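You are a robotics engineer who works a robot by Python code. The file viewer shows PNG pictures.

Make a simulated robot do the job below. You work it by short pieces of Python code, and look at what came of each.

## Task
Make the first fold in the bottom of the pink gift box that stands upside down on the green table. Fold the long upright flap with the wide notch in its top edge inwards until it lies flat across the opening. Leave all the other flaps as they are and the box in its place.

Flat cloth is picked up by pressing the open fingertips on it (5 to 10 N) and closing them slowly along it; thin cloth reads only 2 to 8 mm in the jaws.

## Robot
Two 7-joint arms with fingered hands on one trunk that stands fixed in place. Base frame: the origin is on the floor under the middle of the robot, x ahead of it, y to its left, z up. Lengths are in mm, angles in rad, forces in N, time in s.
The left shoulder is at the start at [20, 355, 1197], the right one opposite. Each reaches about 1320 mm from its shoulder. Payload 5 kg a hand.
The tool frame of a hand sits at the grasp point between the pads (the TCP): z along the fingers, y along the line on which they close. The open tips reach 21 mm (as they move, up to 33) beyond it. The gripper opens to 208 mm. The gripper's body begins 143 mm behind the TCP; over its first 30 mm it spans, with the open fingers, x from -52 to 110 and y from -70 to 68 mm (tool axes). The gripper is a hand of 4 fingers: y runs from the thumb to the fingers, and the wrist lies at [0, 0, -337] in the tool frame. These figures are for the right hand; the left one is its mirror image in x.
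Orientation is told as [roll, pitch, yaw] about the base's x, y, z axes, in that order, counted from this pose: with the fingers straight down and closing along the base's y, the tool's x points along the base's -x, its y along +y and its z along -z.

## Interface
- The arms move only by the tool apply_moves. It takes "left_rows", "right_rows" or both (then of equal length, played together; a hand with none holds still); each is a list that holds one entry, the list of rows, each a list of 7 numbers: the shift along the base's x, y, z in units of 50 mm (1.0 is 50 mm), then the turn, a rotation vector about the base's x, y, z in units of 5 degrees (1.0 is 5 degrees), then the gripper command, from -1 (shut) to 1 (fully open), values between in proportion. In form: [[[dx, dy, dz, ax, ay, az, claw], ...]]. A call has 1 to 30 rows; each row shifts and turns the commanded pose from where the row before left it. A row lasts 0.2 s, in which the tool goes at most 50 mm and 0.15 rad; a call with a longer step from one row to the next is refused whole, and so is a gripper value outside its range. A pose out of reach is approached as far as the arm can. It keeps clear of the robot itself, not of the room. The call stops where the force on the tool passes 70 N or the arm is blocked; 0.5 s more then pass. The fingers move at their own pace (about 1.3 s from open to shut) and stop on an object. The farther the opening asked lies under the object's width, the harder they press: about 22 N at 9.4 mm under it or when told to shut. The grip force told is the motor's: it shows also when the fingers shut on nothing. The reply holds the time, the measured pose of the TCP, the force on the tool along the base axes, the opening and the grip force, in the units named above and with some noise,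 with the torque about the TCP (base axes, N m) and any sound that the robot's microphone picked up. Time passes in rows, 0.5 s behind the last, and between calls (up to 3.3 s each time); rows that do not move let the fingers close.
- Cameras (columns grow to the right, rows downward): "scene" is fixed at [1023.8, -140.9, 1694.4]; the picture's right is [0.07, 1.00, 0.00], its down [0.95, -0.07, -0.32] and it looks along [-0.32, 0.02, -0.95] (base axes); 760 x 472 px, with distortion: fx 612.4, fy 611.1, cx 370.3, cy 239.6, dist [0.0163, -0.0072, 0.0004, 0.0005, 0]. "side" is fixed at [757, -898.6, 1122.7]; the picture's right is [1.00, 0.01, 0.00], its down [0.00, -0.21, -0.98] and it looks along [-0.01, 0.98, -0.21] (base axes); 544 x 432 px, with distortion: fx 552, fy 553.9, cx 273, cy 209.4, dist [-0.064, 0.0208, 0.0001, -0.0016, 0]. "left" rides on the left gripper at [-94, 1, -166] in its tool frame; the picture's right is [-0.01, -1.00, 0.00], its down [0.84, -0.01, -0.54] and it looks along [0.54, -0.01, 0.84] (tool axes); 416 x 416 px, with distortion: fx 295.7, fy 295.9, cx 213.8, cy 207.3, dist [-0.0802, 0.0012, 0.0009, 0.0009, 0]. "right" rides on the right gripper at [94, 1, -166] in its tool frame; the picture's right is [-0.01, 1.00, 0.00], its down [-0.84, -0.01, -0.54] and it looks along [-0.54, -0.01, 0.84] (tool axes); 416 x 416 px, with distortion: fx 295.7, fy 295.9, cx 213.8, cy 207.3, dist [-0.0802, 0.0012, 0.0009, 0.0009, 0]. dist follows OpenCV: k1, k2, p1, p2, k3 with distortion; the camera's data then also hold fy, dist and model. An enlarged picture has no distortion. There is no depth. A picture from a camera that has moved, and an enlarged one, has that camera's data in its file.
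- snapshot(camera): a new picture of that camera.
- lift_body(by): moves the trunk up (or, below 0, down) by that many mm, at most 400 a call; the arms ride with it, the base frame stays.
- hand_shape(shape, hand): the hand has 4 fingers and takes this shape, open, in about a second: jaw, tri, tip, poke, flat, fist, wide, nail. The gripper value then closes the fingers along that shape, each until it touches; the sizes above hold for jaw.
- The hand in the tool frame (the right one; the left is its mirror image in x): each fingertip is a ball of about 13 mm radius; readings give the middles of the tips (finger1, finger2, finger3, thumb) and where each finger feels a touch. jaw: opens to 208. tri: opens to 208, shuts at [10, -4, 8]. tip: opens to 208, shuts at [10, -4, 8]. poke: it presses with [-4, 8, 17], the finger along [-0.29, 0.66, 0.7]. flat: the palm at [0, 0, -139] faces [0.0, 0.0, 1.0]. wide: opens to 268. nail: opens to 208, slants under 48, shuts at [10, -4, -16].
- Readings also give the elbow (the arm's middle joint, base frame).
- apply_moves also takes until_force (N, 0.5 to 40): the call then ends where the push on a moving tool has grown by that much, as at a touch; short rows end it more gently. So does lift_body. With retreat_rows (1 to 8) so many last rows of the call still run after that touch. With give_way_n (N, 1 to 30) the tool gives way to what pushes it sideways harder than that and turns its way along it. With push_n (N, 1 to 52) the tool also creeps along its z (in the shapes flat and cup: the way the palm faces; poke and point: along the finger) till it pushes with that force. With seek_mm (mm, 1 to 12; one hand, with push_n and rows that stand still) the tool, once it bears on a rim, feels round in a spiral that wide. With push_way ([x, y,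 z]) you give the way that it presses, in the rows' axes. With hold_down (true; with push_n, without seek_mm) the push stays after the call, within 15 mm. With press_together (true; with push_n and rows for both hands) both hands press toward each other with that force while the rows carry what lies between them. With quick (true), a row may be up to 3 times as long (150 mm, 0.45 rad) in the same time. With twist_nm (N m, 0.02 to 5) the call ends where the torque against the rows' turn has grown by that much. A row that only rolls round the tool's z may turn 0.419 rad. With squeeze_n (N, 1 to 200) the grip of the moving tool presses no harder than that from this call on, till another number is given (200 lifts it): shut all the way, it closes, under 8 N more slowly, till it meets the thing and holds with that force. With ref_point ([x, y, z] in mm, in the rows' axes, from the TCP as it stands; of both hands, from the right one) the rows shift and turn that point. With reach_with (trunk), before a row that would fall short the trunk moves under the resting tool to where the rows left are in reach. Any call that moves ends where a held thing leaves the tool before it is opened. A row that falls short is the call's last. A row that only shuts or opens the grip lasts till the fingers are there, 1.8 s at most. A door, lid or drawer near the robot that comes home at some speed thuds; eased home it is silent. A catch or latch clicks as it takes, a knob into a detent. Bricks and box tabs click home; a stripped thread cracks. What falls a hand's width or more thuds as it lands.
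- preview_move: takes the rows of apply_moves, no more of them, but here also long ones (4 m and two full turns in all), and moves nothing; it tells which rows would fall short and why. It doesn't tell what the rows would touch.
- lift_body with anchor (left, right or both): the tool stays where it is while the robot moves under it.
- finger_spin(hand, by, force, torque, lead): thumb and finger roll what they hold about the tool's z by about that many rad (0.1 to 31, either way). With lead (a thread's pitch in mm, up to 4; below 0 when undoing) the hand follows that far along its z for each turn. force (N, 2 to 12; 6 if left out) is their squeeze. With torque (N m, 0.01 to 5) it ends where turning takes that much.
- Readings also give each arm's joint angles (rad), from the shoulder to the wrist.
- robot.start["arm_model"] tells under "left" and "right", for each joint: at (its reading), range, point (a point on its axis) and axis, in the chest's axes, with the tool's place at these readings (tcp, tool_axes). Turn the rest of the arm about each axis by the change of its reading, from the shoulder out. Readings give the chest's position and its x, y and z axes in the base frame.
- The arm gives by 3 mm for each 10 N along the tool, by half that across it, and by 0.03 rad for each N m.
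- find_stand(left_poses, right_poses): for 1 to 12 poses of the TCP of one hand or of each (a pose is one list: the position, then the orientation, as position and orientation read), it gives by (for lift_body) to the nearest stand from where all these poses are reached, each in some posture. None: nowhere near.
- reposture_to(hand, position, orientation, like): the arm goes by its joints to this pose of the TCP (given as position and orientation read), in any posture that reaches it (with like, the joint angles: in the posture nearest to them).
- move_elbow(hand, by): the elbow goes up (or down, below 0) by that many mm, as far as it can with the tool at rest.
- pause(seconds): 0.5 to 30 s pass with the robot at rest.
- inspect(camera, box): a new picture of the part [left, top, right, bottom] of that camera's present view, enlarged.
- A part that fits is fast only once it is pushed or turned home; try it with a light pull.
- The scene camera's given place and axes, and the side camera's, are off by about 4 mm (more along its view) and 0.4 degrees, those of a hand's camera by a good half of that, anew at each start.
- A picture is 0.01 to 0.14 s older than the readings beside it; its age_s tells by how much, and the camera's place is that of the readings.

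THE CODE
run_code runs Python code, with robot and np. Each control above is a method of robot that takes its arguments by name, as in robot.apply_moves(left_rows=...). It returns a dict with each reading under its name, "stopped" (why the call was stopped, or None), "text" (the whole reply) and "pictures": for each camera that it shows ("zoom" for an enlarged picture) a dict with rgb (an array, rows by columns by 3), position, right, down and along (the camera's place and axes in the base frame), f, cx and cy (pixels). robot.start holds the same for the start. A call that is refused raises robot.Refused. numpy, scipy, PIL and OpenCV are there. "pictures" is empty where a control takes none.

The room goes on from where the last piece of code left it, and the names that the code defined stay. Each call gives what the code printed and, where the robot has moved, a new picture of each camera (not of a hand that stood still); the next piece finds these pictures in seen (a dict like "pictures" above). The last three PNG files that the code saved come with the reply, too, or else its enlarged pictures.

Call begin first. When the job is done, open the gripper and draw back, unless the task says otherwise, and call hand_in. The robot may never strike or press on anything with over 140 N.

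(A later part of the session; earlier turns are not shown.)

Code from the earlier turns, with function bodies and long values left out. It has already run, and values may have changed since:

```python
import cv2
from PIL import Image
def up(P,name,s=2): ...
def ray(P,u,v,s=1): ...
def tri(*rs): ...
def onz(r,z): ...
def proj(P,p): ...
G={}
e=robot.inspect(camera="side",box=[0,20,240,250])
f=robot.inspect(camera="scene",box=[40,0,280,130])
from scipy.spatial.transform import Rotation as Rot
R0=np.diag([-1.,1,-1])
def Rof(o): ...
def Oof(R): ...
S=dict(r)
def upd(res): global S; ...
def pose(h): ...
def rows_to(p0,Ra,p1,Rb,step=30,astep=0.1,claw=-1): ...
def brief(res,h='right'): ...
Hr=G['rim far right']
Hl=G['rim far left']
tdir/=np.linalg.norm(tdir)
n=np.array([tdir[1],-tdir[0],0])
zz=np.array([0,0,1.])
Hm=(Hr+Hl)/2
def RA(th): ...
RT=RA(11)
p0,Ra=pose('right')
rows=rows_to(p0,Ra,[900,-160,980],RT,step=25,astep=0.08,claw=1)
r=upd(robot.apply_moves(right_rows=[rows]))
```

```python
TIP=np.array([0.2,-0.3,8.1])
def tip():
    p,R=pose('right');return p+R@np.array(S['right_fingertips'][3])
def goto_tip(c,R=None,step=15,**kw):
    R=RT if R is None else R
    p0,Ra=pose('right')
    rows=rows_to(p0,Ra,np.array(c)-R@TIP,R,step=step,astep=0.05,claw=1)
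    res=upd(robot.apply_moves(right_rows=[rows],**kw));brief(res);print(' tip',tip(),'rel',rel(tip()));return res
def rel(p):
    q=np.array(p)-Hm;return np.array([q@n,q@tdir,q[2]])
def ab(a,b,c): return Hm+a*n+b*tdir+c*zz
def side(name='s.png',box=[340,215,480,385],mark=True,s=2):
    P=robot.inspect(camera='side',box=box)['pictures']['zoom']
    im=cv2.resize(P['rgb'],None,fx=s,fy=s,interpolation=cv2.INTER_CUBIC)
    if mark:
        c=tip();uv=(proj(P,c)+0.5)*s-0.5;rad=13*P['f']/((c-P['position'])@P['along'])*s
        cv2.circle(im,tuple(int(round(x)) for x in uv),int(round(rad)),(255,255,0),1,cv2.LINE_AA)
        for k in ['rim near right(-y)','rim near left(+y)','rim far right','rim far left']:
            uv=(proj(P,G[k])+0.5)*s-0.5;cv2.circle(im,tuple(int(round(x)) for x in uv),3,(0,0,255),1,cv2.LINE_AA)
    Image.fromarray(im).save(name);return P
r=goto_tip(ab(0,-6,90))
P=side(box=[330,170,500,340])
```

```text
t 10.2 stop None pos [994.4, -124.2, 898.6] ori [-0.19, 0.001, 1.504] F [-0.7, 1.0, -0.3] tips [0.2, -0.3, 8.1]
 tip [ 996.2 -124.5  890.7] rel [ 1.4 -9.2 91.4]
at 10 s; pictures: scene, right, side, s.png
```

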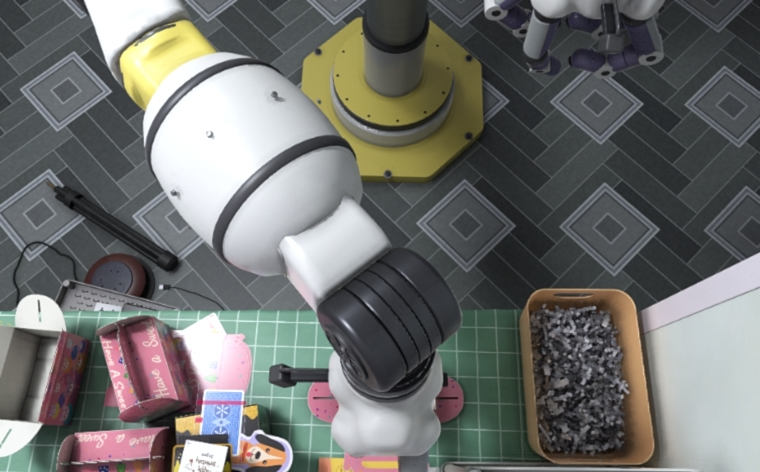

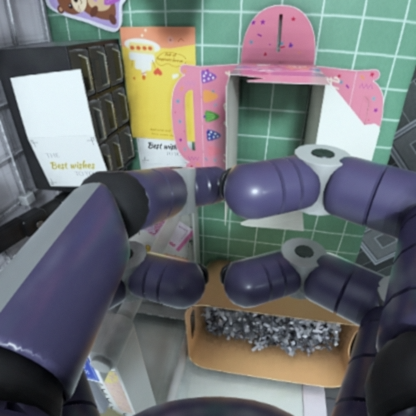

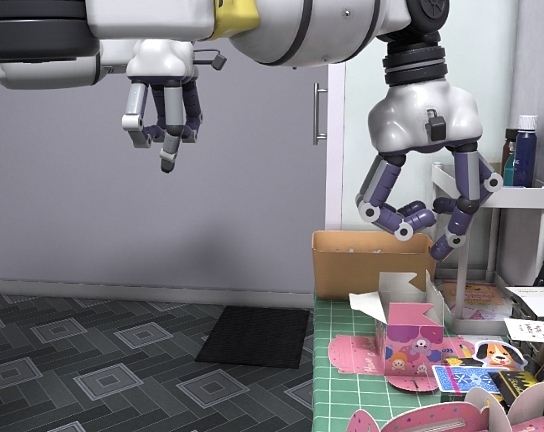

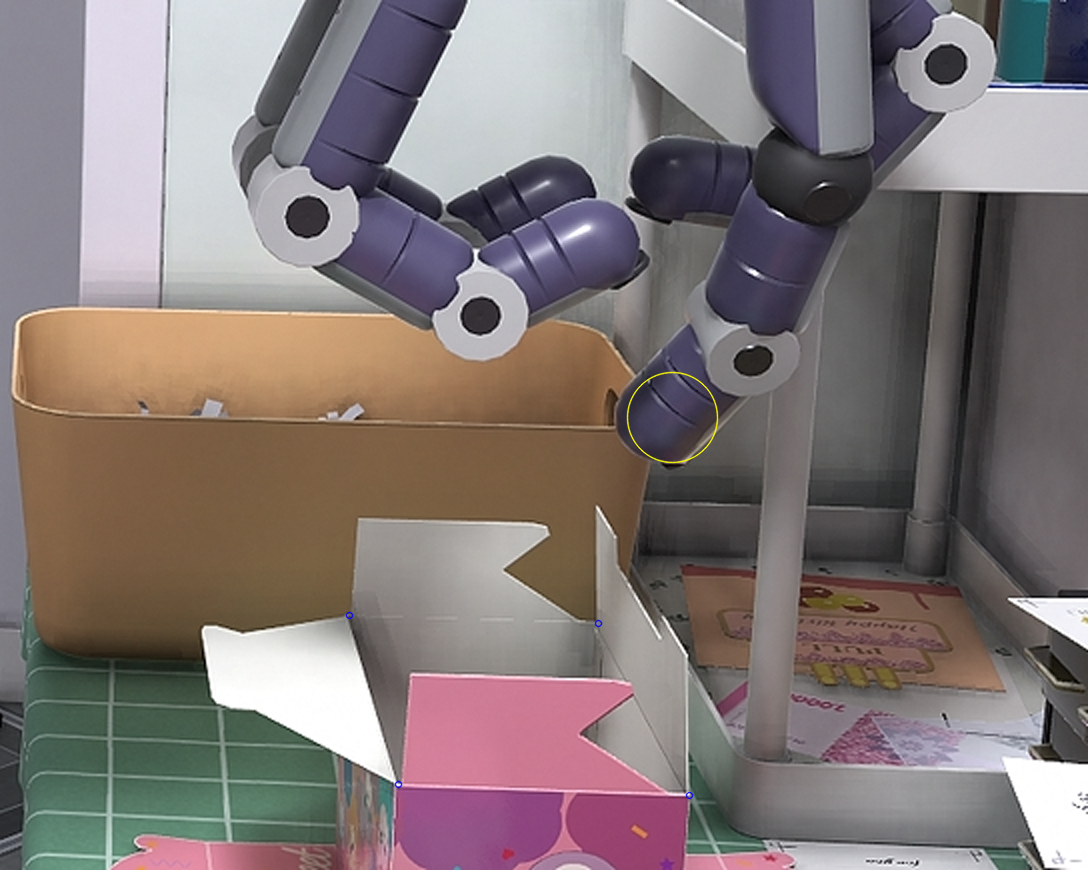

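```python
def handcam(name='hc.png',box=[170,0,400,250],s=2,off=np.zeros(3)):
    P=robot.inspect(camera='right',box=box)['pictures']['zoom']
    im=cv2.resize(P['rgb'],None,fx=s,fy=s,interpolation=cv2.INTER_CUBIC)
    for k in G:
        uv=(proj(P,G[k]+off)+0.5)*s-0.5;cv2.circle(im,tuple(int(round(x)) for x in uv),3,(0,0,255),1,cv2.LINE_AA)
    Image.fromarray(im).save(name);return P
PH=handcam(box=[195,40,365,240],s=3)
for k in G: print(k,(proj(PH,G[k])+.5)*3-.5)
```

```text
rim near right(-y) [924.5 266.7]
rim near left(+y) [ 765.2 1090.9]
rim far right [324.5 255.4]
rim far left [ 306.1 1046.7]
flap top right [302.4 324.7]
flap top left [ 287.6 1169.5]
notch top right [297.7 570.1]
notch bot right [304.1 568.2]
notch top left [ 289.7 1007.6]
notch bot left [294.7 970.6]
side R top near [942.8 310.2]
side L top near [ 764.  1204.9]
side R tip [428.5 291.5]
side L tip [ 381.9 1151.3]
at 10 s; pictures: hc.png
```

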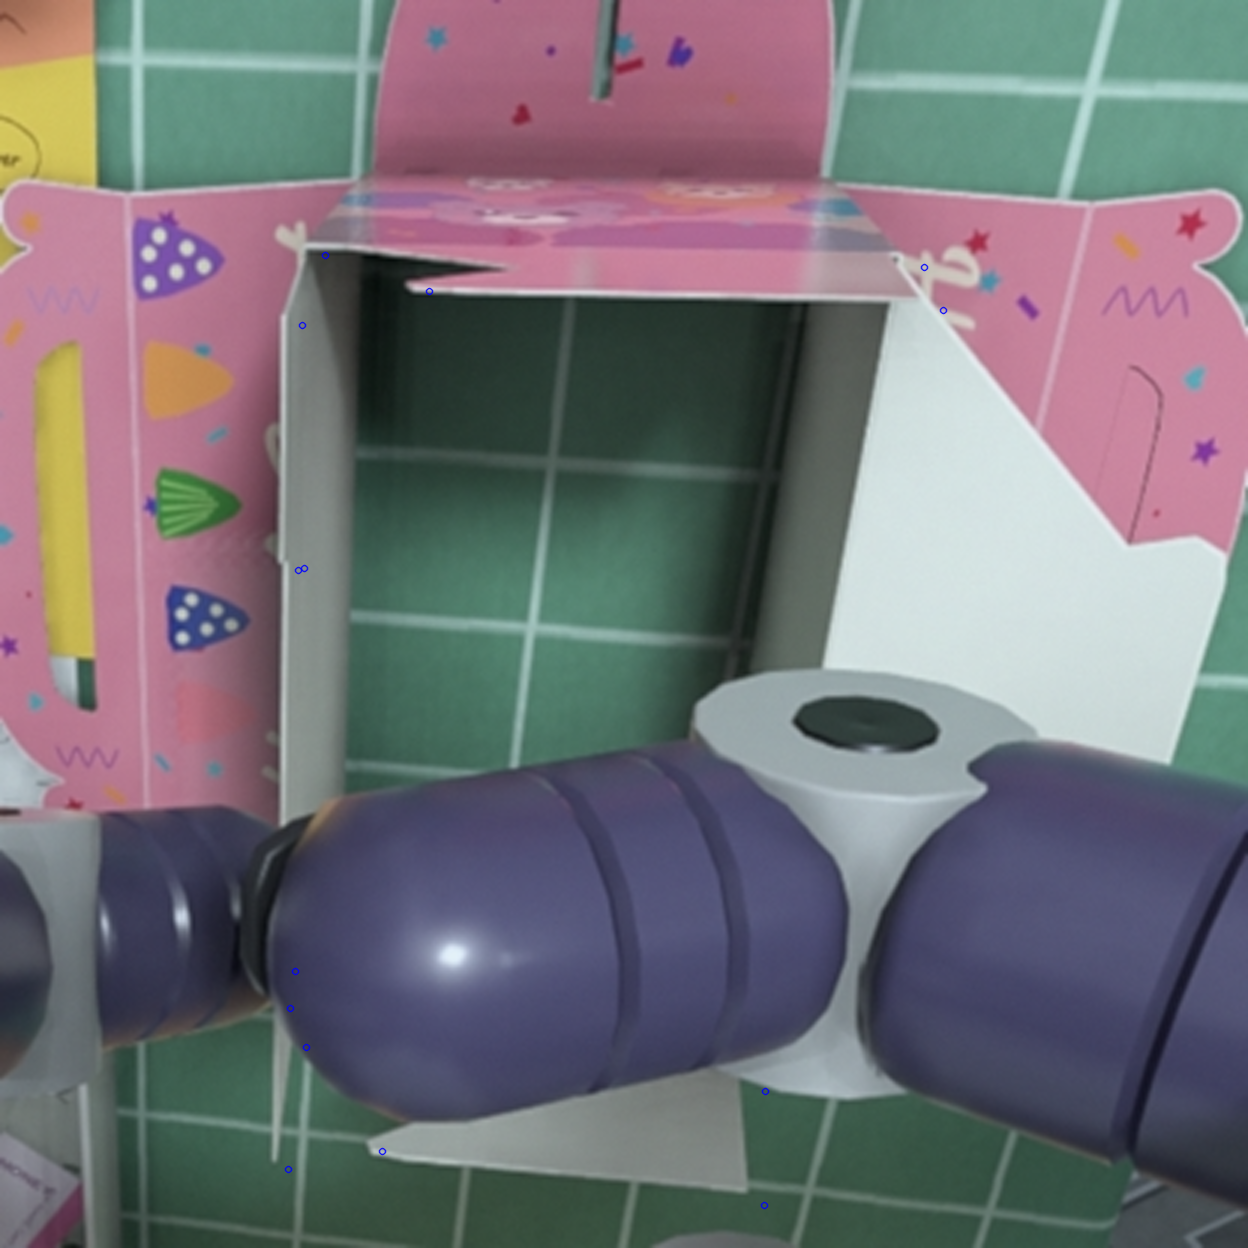

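```python
OFF=np.array([2.8,-1.3,0.]);Hm=(Hr+Hl)/2+OFF
def side(name='s.png',box=[345,235,480,385],mark=True,s=2):
    P=robot.inspect(camera='side',box=box)['pictures']['zoom']
    im=cv2.resize(P['rgb'],None,fx=s,fy=s,interpolation=cv2.INTER_CUBIC)
    if mark:
        c=tip()-OFF;uv=(proj(P,c)+0.5)*s-0.5;rad=13*P['f']/((c-P['position'])@P['along'])*s
        cv2.circle(im,tuple(int(round(x)) for x in uv),int(round(rad)),(255,255,0),1,cv2.LINE_AA)
        for k in ['rim near right(-y)','rim near left(+y)','rim far right','rim far left','side R top near','side L top near']:
            uv=(proj(P,G[k])+0.5)*s-0.5;cv2.circle(im,tuple(int(round(x)) for x in uv),3,(0,0,255),1,cv2.LINE_AA)
    Image.fromarray(im).save(name);return P
r=goto_tip(ab(17,-4,70),step=8)
r=goto_tip(ab(17,-4,40),step=5,until_force=4)
P=side()
```

```text
t 11.5 stop None pos [1012.7, -120.1, 877.9] ori [-0.197, 0.0, 1.505] F [-0.2, 0.8, 0.1] tips [0.2, -0.3, 8.1]
 tip [1014.6 -120.4  870. ] rel [16.6 -2.7 70.7]
t 13.4 stop None pos [1014.4, -122.2, 846.3] ori [-0.2, 0.001, 1.495] F [0.3, -0.6, 0.3] tips [0.2, -0.3, 8.1]
 tip [1016.3 -122.6  838.4] rel [18.4 -4.7 39.1]
at 13 s; pictures: scene, right, side, s.png
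```

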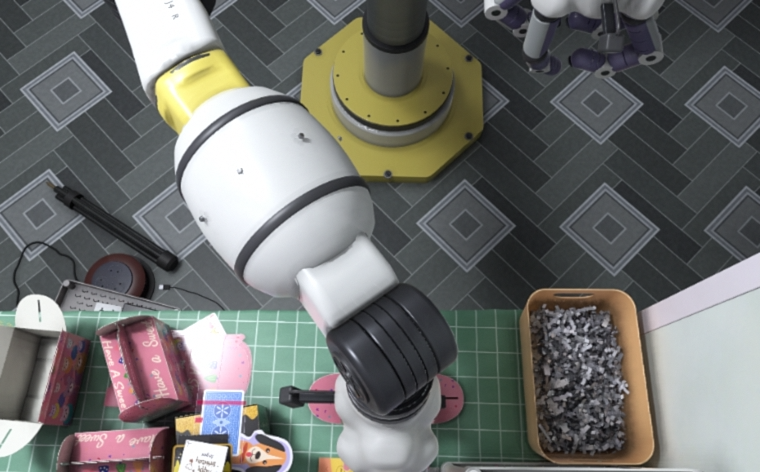

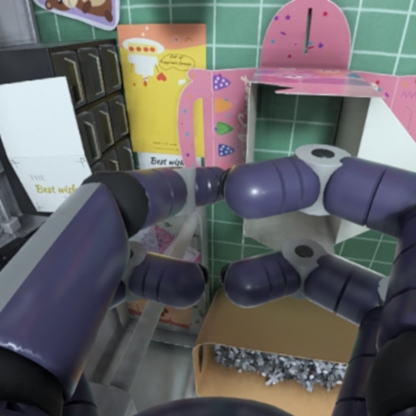

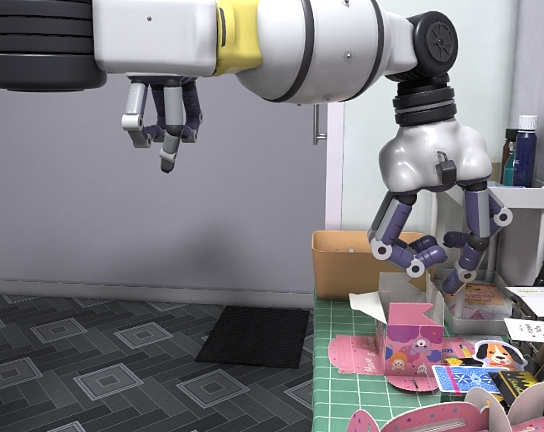

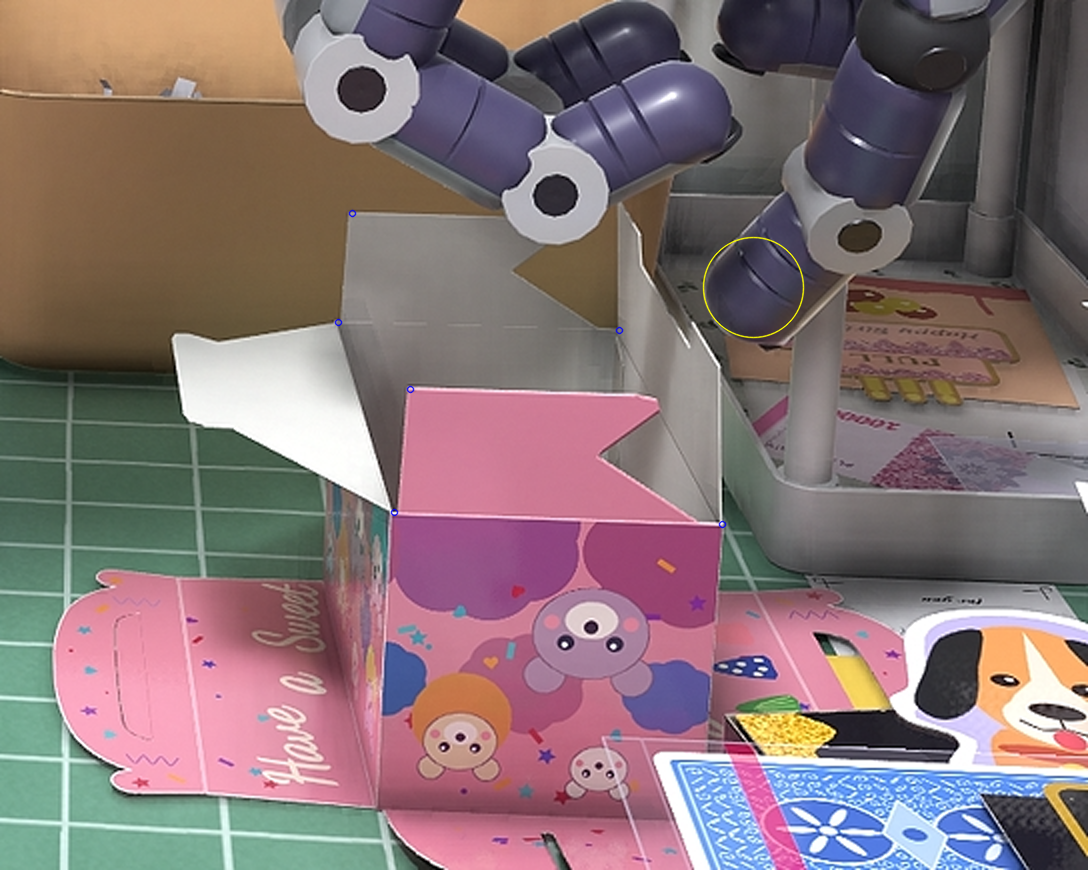

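```python
def ball(phi,s,R=13.4):
    ph=np.radians(phi);h=R if s<=32 else np.sqrt(R*R-(s-32)**2)
    e=np.array([-np.sin(ph),np.cos(ph)]);m=np.array([np.cos(ph),np.sin(ph)])
    return s*e+h*m
CUR=rel(tip()).copy()
def path(pts,step=2.0,tail=1,**kw):
    global CUR
    rows=[];cur=CUR.copy()
    for q in pts:
        q=np.array([q[0],cur[1],q[1]]) if len(q)==2 else np.array(q,float)
        k=max(1,int(np.ceil(np.linalg.norm(q-cur)/step)));d=(q-cur)/k
        dw=d[0]*n+d[1]*tdir+d[2]*zz
        rows+=[list(map(float,np.r_[dw/50,0,0,0,1]))]*k;cur=q
    rows+=[[0,0,0,0,0,0,1]]*tail
    res=upd(robot.apply_moves(right_rows=[rows],**kw));brief(res)
    CUR=cur if not res['stopped'] else rel(tip()).copy()
    print(' rows',len(rows),'aim',cur,'rel',rel(tip()));return res
pts=[ball(0,40),ball(4,39.5),ball(12,38),ball(20,36.5),ball(28,35)]
print(pts)
r=path(pts,step=1.6,until_force=6)
P=side()
```

```text
[array([10.7, 40. ]), array([ 8.3, 40.2]), array([ 3.8, 39.7]), array([-0.6, 38.6]), array([-4.9, 37. ])]
t 16.9 stop None pos [991.1, -122.1, 844.1] ori [-0.202, 0.001, 1.495] F [0.0, -1.0, 0.0] tips [0.2, -0.3, 8.1]
 rows 17 aim [-4.9 -4.7 37. ] rel [-4.8 -6.3 36.9]
at 17 s; pictures: scene, right, side, s.png
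```

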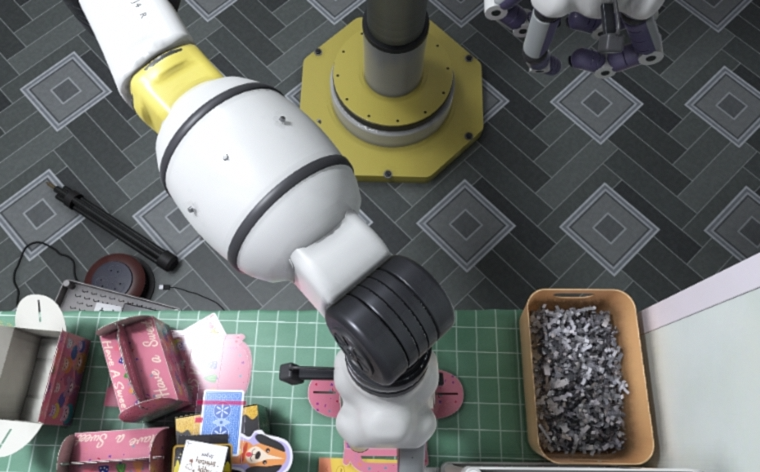

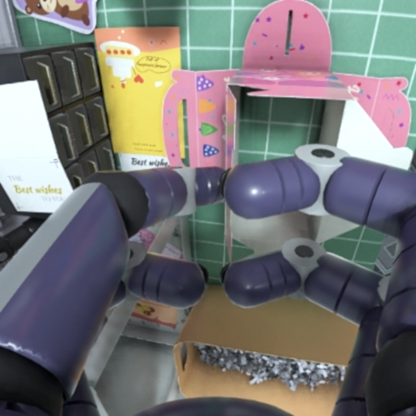

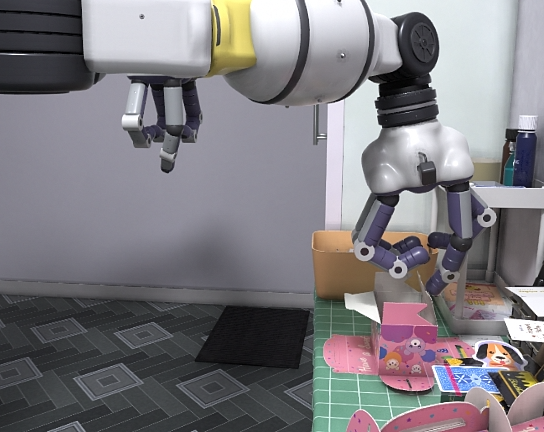

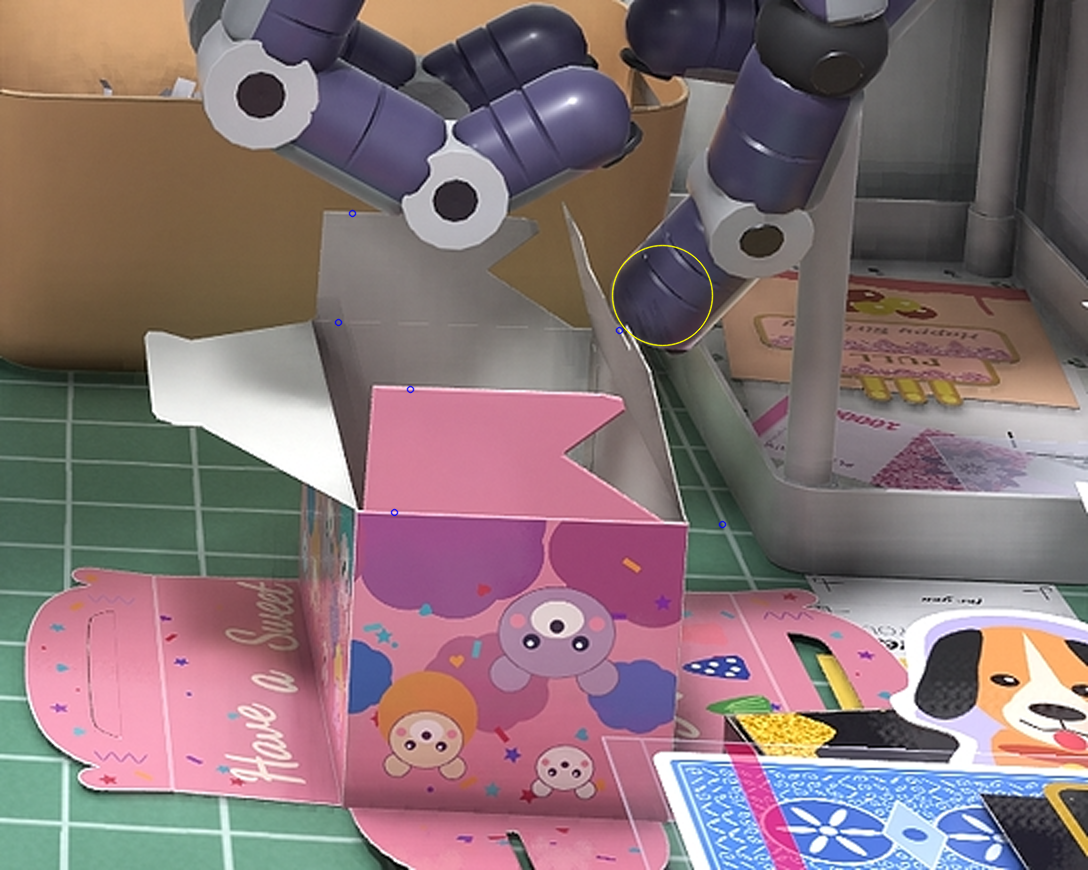

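```python
r=path([(8,41),(14,50),(14,75)],step=3)
P=side()
r=robot.hand_shape(shape='jaw',hand='left');upd(r);brief(r,'left');print(r['left_fingertips'])
PH=robot.inspect(camera='right',box=[195,20,405,260])['pictures']['zoom'];up(PH,'hc.png',3)
```

```text
t 21.0 stop None pos [1009.5, -122.4, 882.5] ori [-0.195, -0.002, 1.494] F [-0.1, 0.0, 0.1] tips [0.2, -0.3, 8.1]
 rows 19 aim [14.  -4.7 75. ] rel [13.5 -5.3 75.3]
t 21.9 stop None pos [553.5, 142.8, 987.1] ori [-0.001, 0.0, -0.115] F [0.2, -0.8, 0.2] tips [-28.1, -113.7, 10.6]
[[-29.2, 109.9, 9.3], [28.4, 111.0, 9.3], [28.8, -110.7, 10.0], [-28.1, -113.7, 10.6]]
at 22 s; pictures: scene, right, left, side, s.png, hc.png
```

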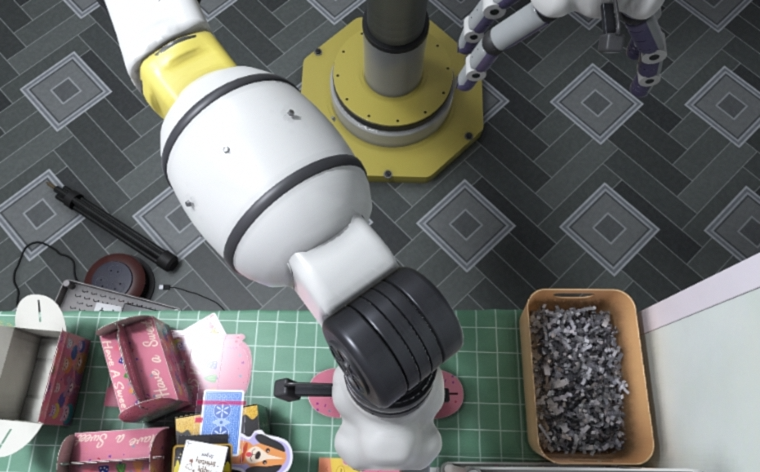

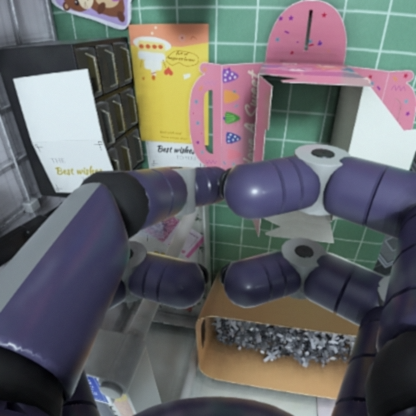

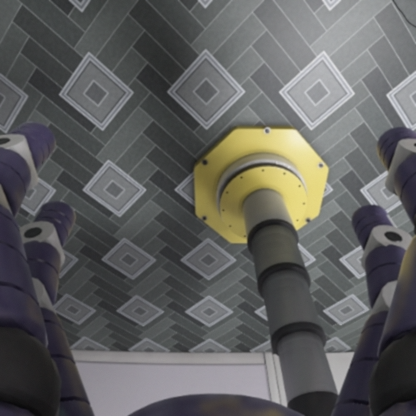

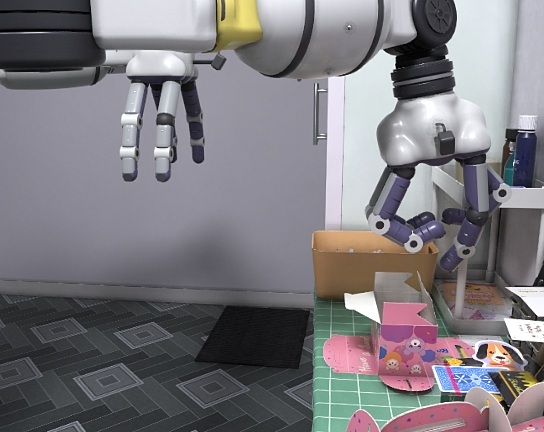

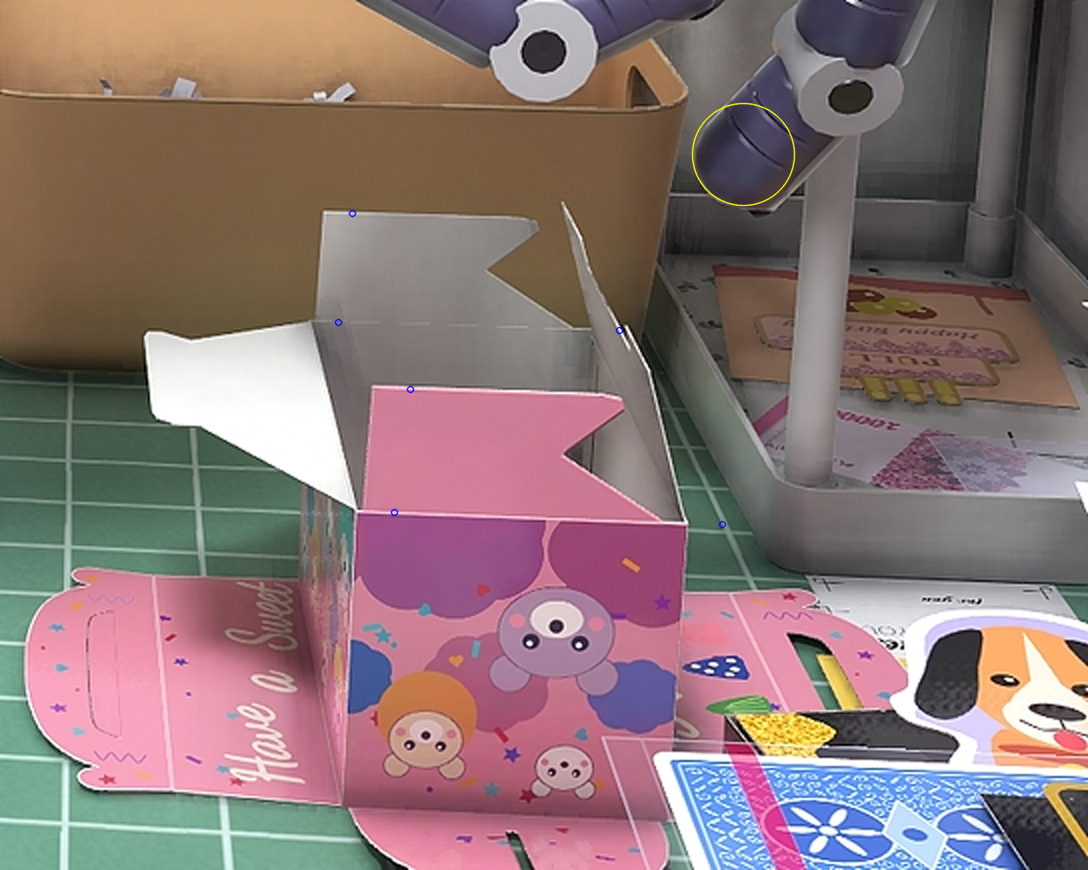

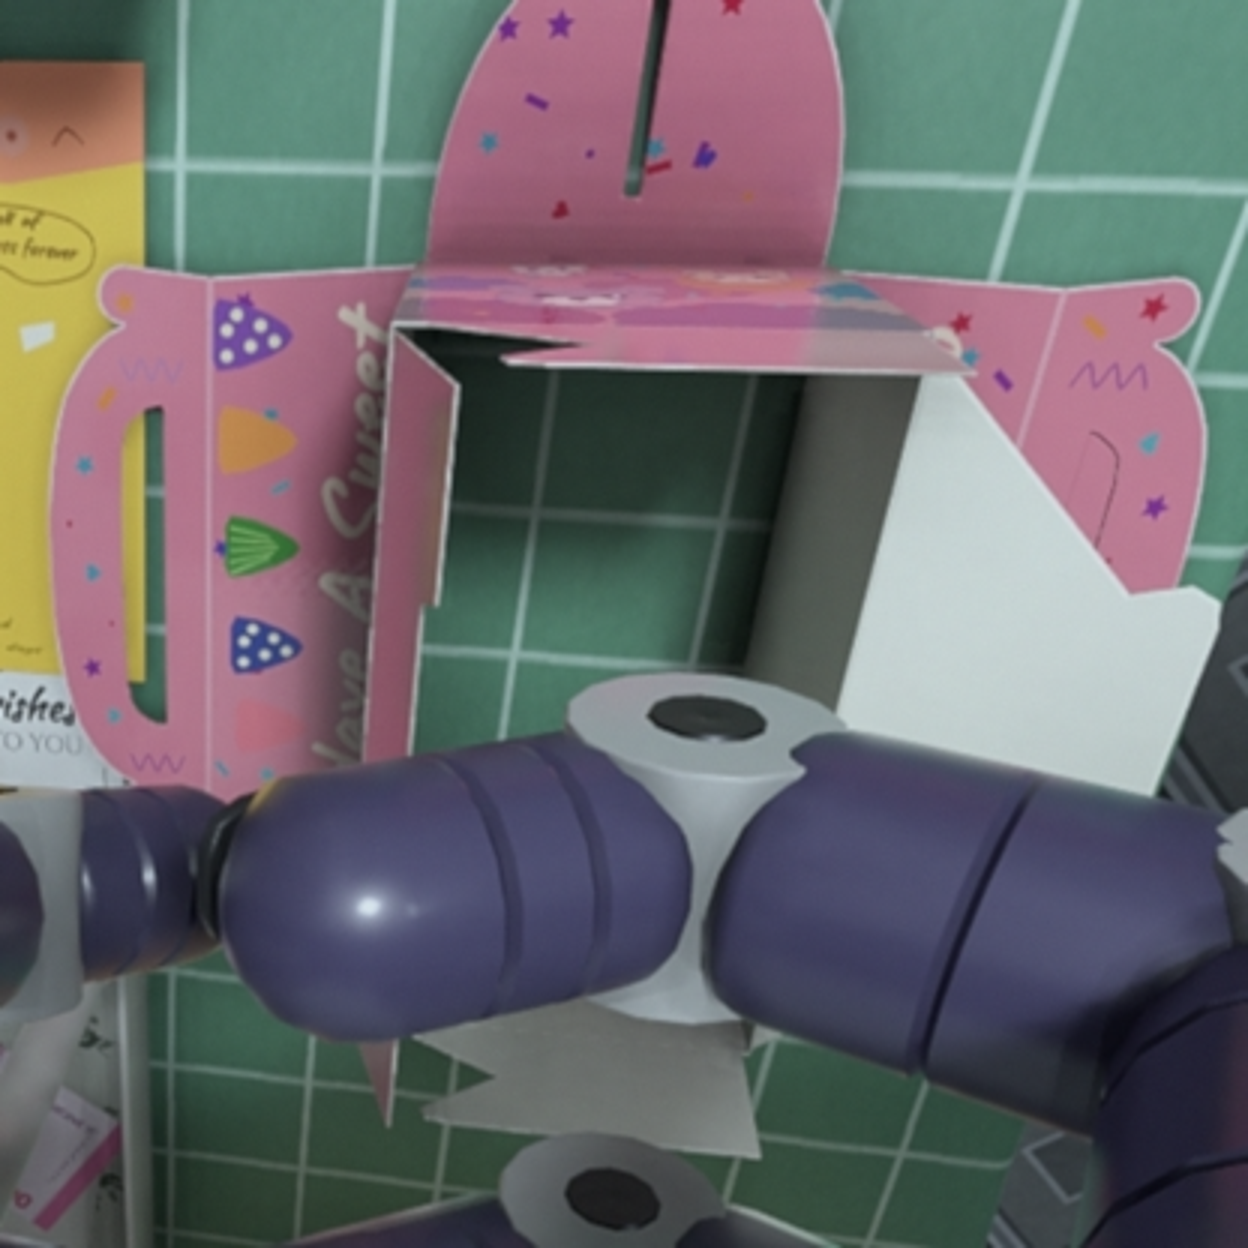

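```python
from scipy.optimize import least_squares
C0=np.mean([G[k] for k in ['rim near right(-y)','rim near left(+y)','rim far right','rim far left']],axis=0)
def xf(p,x): return C0+Rot.from_euler('z',x[2]).apply(p-C0)+np.array([x[0],x[1],0])
def fit(P,obs,s=2):
    f=lambda x:np.concatenate([(proj(P,xf(G[k],x))+.5)*s-.5-np.array(v) for k,v in obs.items()])
    o=least_squares(f,[0,0,0]);print('shift',o.x[:2],'yaw deg',np.degrees(o.x[2]),'res',o.fun);return o.x
X=fit(P,{'rim near right(-y)':(357,511),'rim far right':(686,522),'rim near left(+y)':(314,321),'side R top near':(373,387),'side L top near':(324,211)})
n0=n.copy();t0=tdir.copy()
def RL(th,nn):
    th=np.radians(th);z=np.sin(th)*nn-np.cos(th)*zz;y=nn*np.cos(th)+zz*np.sin(th);return np.c_[np.cross(y,z),y,z]
nb=Rot.from_euler('z',X[2]).apply(n0)
RLT=RL(30,nb);LT=np.array([0,116.5,8.])
press=xf(C0-n0*(40+54),X)+OFF;press[2]=733;print('press',press,'TCP',press-RLT@LT)
p0,Ra=pose('left')
w1=np.array([600,100,800.]);w2=press-RLT@LT-nb*90+zz*40
rows1=rows_to(p0,Ra,w1,RLT,step=25,astep=0.08,claw=1);rows2=rows_to(w1,RLT,w2,RLT,step=25,claw=1)
print(len(rows1),len(rows2))
pv=rows_to(p0,Ra,w1,RLT,step=60,astep=0.2,claw=1)+rows_to(w1,RLT,w2,RLT,step=60,claw=1)+rows_to(w2,RLT,press-RLT@LT,RLT,step=60,claw=1)
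print(robot.preview_move(left_rows=[pv])['text'])
```

```text
shift [-8.   0.8] yaw deg -0.684909496551716 res [ 0.1 -1.  -0.3  1.4 -1.9 -1.   0.5 -0.1  1.5  0.7]
press [ 857.2 -105.4  733. ] TCP [752.6 -96.9 681.7]
21 9
every row is in reach
left fingertips at the last pose, as now bent (base frame): [[855.0, -135.0, 734.0], [860.0, -77.0, 734.0], [658.0, -61.0, 616.0], [652.0, -118.0, 615.0]]
at 22 s; pictures: scene, side
```

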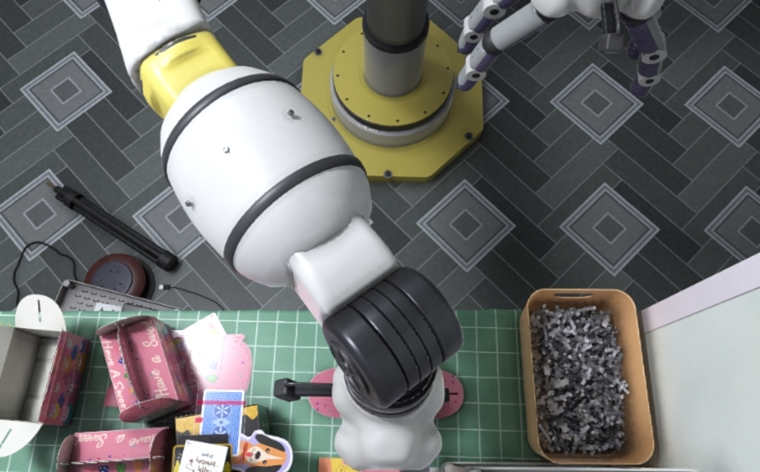

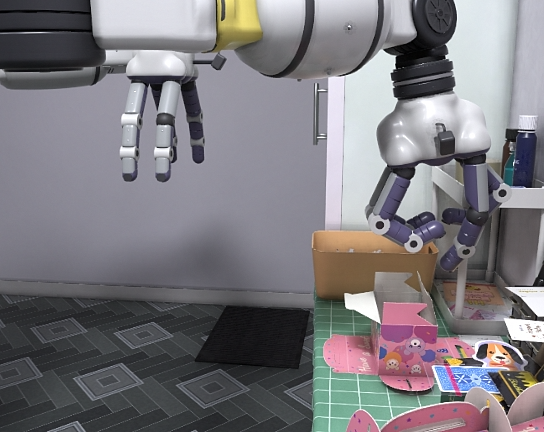

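```python
r=upd(robot.apply_moves(left_rows=[rows1]));brief(r,'left')
if not r['stopped']:
    r=upd(robot.apply_moves(left_rows=[rows2+[[0,0,0,0,0,0,1]]*2]));print(r['text'])
print(w2)
```

```text
t 26.9 stop None pos [602.0, 100.3, 799.0] ori [0.523, 0.001, -1.654] F [0.2, 0.1, -0.4] tips [-29.4, -116.9, 7.9]
clock: 29.3
left_position: [660.2, -88.8, 724.5]
left_orientation: [0.522, 0.004, -1.653]
left_contact_force: [0.0, 0.6, 0.0]
left_mean force: [0.23, -0.95, -0.12]
left_ft_torque: [-0.03, -0.02, 0.0]
left_finger_gap: 207.3
left_finger_force: 0.1
left_shape: jaw
left_fingertips: [[-29.0, 116.9, 8.1], [28.7, 117.4, 7.7], [29.3, -117.7, 8.1], [-29.4, -116.9, 7.9]]
left_joint angles: [1.464, 0.12, -1.822, 1.81, -2.267, 1.41, -1.395]
left_elbow: [526.0, 378.6, 1131.0]
right_position: [1009.3, -121.9, 883.0]
right_orientation: [-0.195, -0.002, 1.494]
right_contact_force: [-1.0, -0.9, 0.4]
right_mean force: [0.12, 0.55, 0.18]
right_ft_torque: [-0.07, -0.02, 0.01]
right_finger_gap: 0.0
right_finger_force: 0.0
right_shape: poke
right_fingertips: [[28.9, 17.7, -52.9], [-28.6, 17.7, -53.8], [-28.9, -17.6, -52.9], [0.2, -0.3, 8.1]]
right_joint angles: [1.576, 0.054, -1.524, 0.639, -1.726, 1.447, 0.665]
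right_elbow: [533.2, -346.0, 1197.9]
left joints allow a turn about the tool's z of: [1.92, -4.887]
trunk travel left (down, up): [-575.0, 46.0]
chest position: [0.1, 1.1, 1193.3]
chest axes: [[1.0, 0.0002, -0.0008], [-0.0002, 1.0, 0.0], [0.0008, 0.0, 1.0]]
[662.9 -89.6 721.7]
at 29 s; pictures: scene, left, side
```

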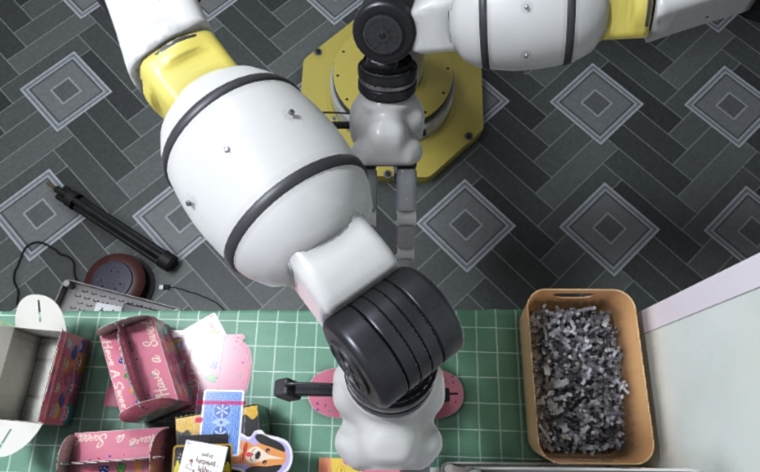

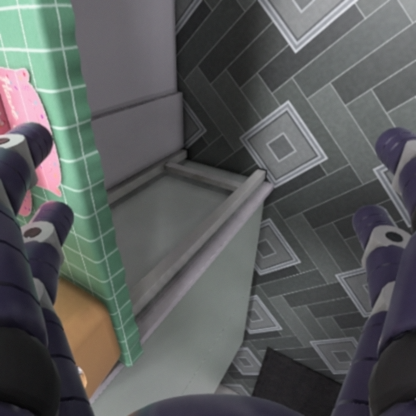

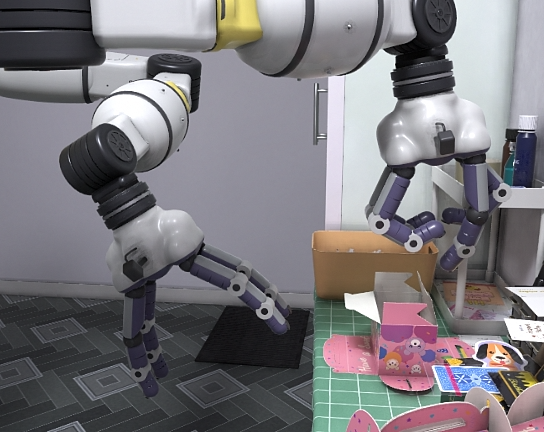

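```python
def ltips():
    p,R=pose('left');return np.array([p+R@np.array(t) for t in S['left_fingertips'][:2]])
def lmove(d,step=8,tail=1,**kw):
    d=np.array(d,float);k=max(1,int(np.ceil(np.linalg.norm(d)/step)))
    rows=[list(map(float,np.r_[d/k/50,0,0,0,1]))]*k+[[0,0,0,0,0,0,1]]*tail
    res=upd(robot.apply_moves(left_rows=[rows],**kw));brief(res,'left');print(' ltips',ltips().tolist(),res.get('left_mean force'));return res
r=lmove(nb*45-zz*25,step=10,tail=0)
r=lmove(nb*45-zz*2,step=6,tail=2,until_force=5)
P=side(box=[290,250,460,400])
```

```text
t 31.0 stop None pos [706.3, -92.2, 697.7] ori [0.52, 0.002, -1.653] F [0.6, 0.6, 0.5] tips [-29.4, -116.9, 7.9]
 ltips [[809.0270262840714, -129.86427081874209, 748.6978506853391], [813.9990942711531, -72.37972449012872, 749.4088171580636]] None
t 33.4 stop None pos [750.9, -95.6, 696.1] ori [0.522, 0.002, -1.653] F [-0.3, 0.3, -0.4] tips [-29.4, -116.9, 7.9]
 ltips [[853.5250144015685, -133.256289242508, 747.3086935935924], [858.4958947304426, -75.77164600494757, 748.0201291889995]] [0.25, 0.48, -0.2]
at 33 s; pictures: scene, left, side, s.png
```

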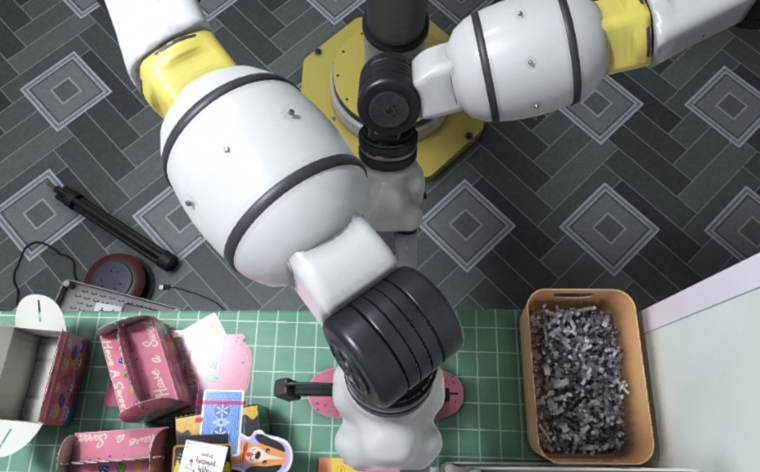

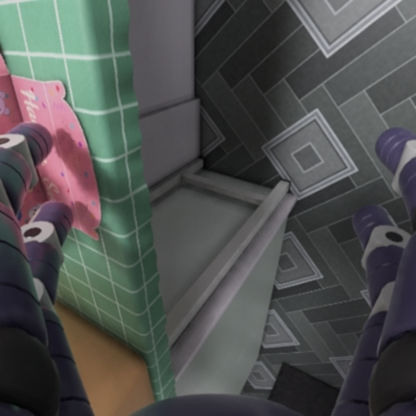

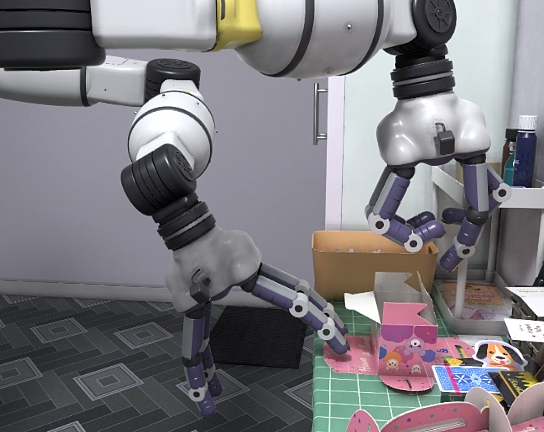

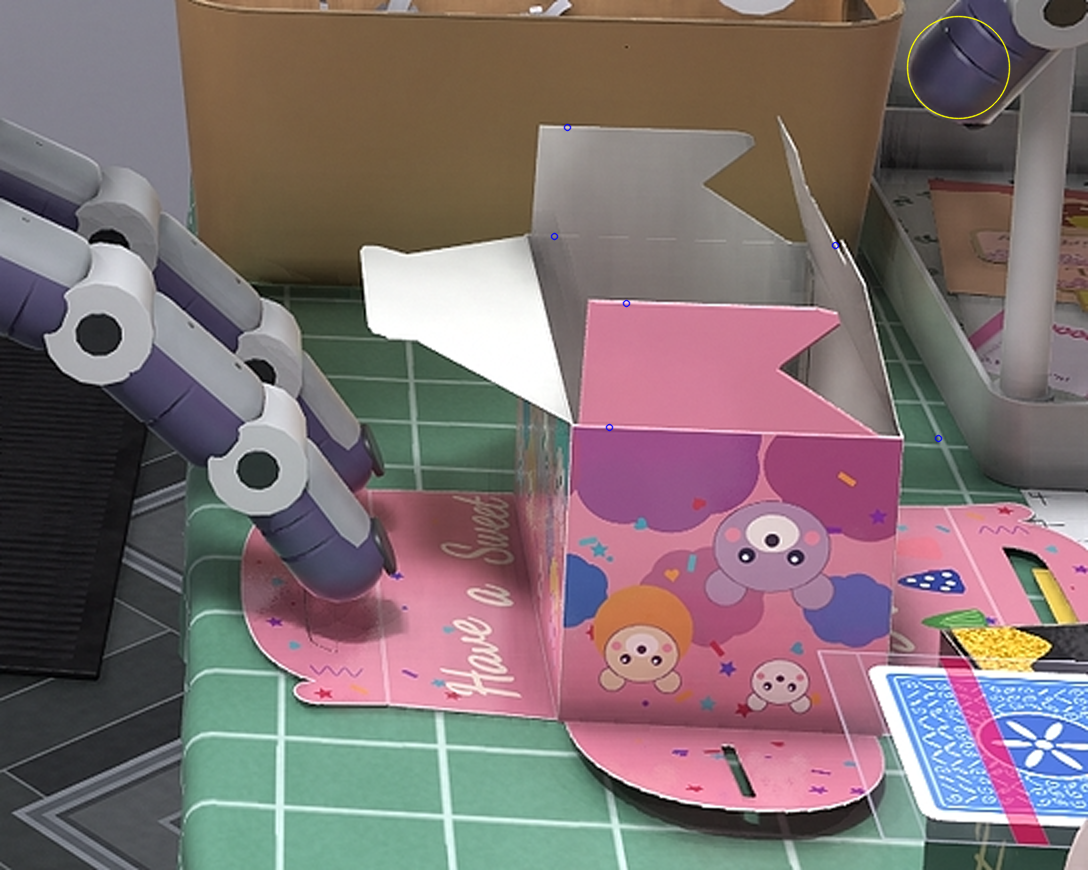

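```python
r=lmove(nb*24-zz*7,step=5,tail=0,until_force=4)
r=lmove(-zz*14,step=1.0,tail=0,until_force=3)
r=upd(robot.pause(seconds=0.7));print(r['text'])
P=side(box=[290,250,460,400])
```

```text
t 35.0 stop None pos [777.4, -98.9, 688.9] ori [0.52, 0.002, -1.653] F [0.4, 0.1, -0.7] tips [-29.4, -116.9, 7.9]
 ltips [[880.1270262840715, -136.5642708187421, 739.897850685339], [885.0990942711531, -79.07972449012871, 740.6088171580635]] None
t 38.0 stop stopped in row 13 (left hand): the force on the tool changed by as much as was asked; the commanded pose now lies on the row's line, as far along as the tool got pos [776.1, -99.1, 681.0] ori [0.532, 0.0, -1.653] F [0.1, 0.2, 2.3] tips [-29.4, -116.9, 7.9]
   left_touch: [[-28.8, 111.8, 18.3], [29.7, 111.4, 18.3], -, -]
 ltips [[878.217249835115, -136.61163211868012, 733.3179198927625], [884.0210565521222, -79.19430123130518, 734.0635346467196]] None
clock: 38.7
left_position: [776.1, -99.2, 681.1]
left_orientation: [0.532, 0.0, -1.653]
left_contact_force: [1.3, 0.5, 3.7]
left_mean force: [0.53, -0.17, 1.98]
left_ft_torque: [-0.04, -0.21, 0.02]
left_finger_gap: 207.1
left_finger_force: 0.0
left_shape: jaw
left_fingertips: [[-29.0, 116.9, 8.1], [29.5, 117.2, 7.3], [29.3, -117.7, 8.1], [-29.4, -116.9, 7.9]]
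left_touch: [[-28.6, 111.0, 18.9], [29.2, 110.9, 18.6], -, -]
left_joint angles: [1.426, 0.075, -1.843, 1.504, -2.262, 1.23, -1.574]
left_elbow: [524.4, 353.2, 1109.6]
right_position: [1009.3, -122.3, 882.9]
right_orientation: [-0.195, -0.002, 1.494]
right_contact_force: [0.2, 0.1, 0.2]
right_mean force: [0.01, -0.34, 0.0]
right_ft_torque: [-0.01, 0.0, 0.03]
right_finger_gap: 0.0
right_finger_force: 0.1
right_shape: poke
right_fingertips: [[28.9, 17.7, -52.9], [-28.6, 17.7, -53.8], [-28.9, -17.6, -52.9], [0.2, -0.3, 8.1]]
right_joint angles: [1.576, 0.054, -1.524, 0.639, -1.726, 1.447, 0.663]
right_elbow: [532.2, -345.1, 1195.0]
trunk travel left (down, up): [-572.0, 49.0]
chest position: [-0.0, 1.1, 1193.3]
chest axes: [[1.0, 0.0, -0.0008], [0.0, 1.0, 0.0], [0.0008, 0.0, 1.0]]
at 39 s; pictures: scene, left, side, s.png
```

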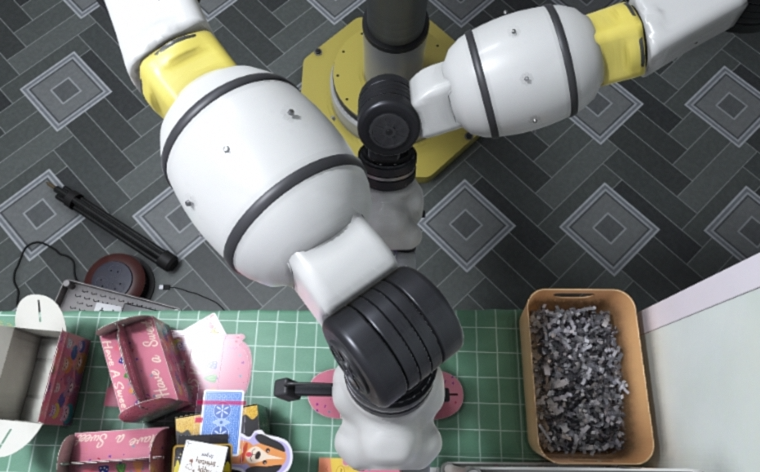

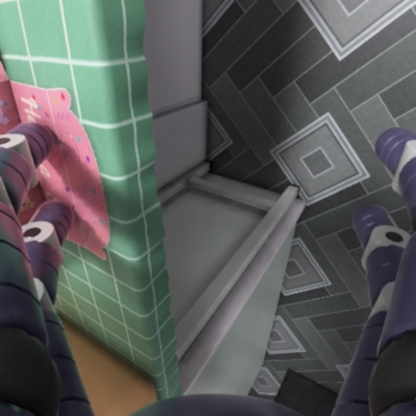

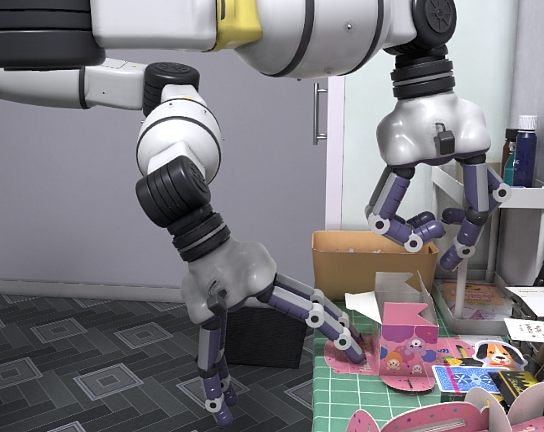

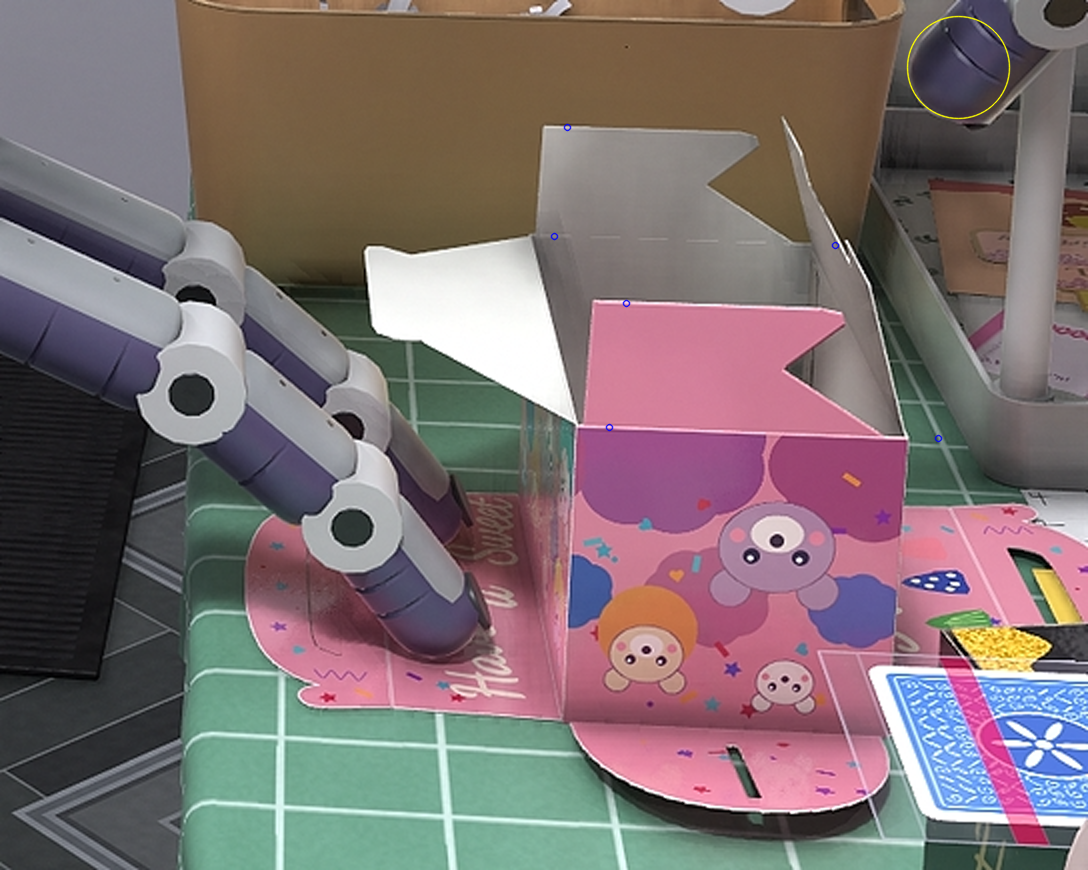

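```python
r=lmove(nb*5.5-zz*0.5,step=0.7,tail=3,until_force=8)
r=lmove(-zz*1.5,step=0.5,tail=4)
P=side(box=[290,250,460,400])
```

```text
t 41.1 stop None pos [781.0, -100.0, 680.8] ori [0.536, 0.0, -1.649] F [-0.7, 0.0, 2.8] tips [-29.4, -116.9, 7.9]
   left_touch: [[-29.2, 111.0, 18.1], [28.6, 111.2, 18.8], -, -]
 ltips [[883.0570112551658, -137.08644949020493, 733.5369103937028], [887.4770913947475, -78.75347783642005, 734.3779273961499]] [-0.76, 0.04, 3.13]
t 42.8 stop None pos [781.8, -100.3, 678.1] ori [0.54, 0.001, -1.65] F [-0.4, 0.8, 4.4] tips [-29.4, -116.9, 7.9]
   left_touch: [[-29.5, 111.2, 18.5], [29.1, 110.6, 17.6], -, -]
 ltips [[883.6045489760648, -137.52470533985385, 731.226030532509], [888.0795387479336, -79.19678379120816, 732.1249378451421]] [-0.33, 0.01, 4.04]
at 43 s; pictures: scene, left, side, s.png
```

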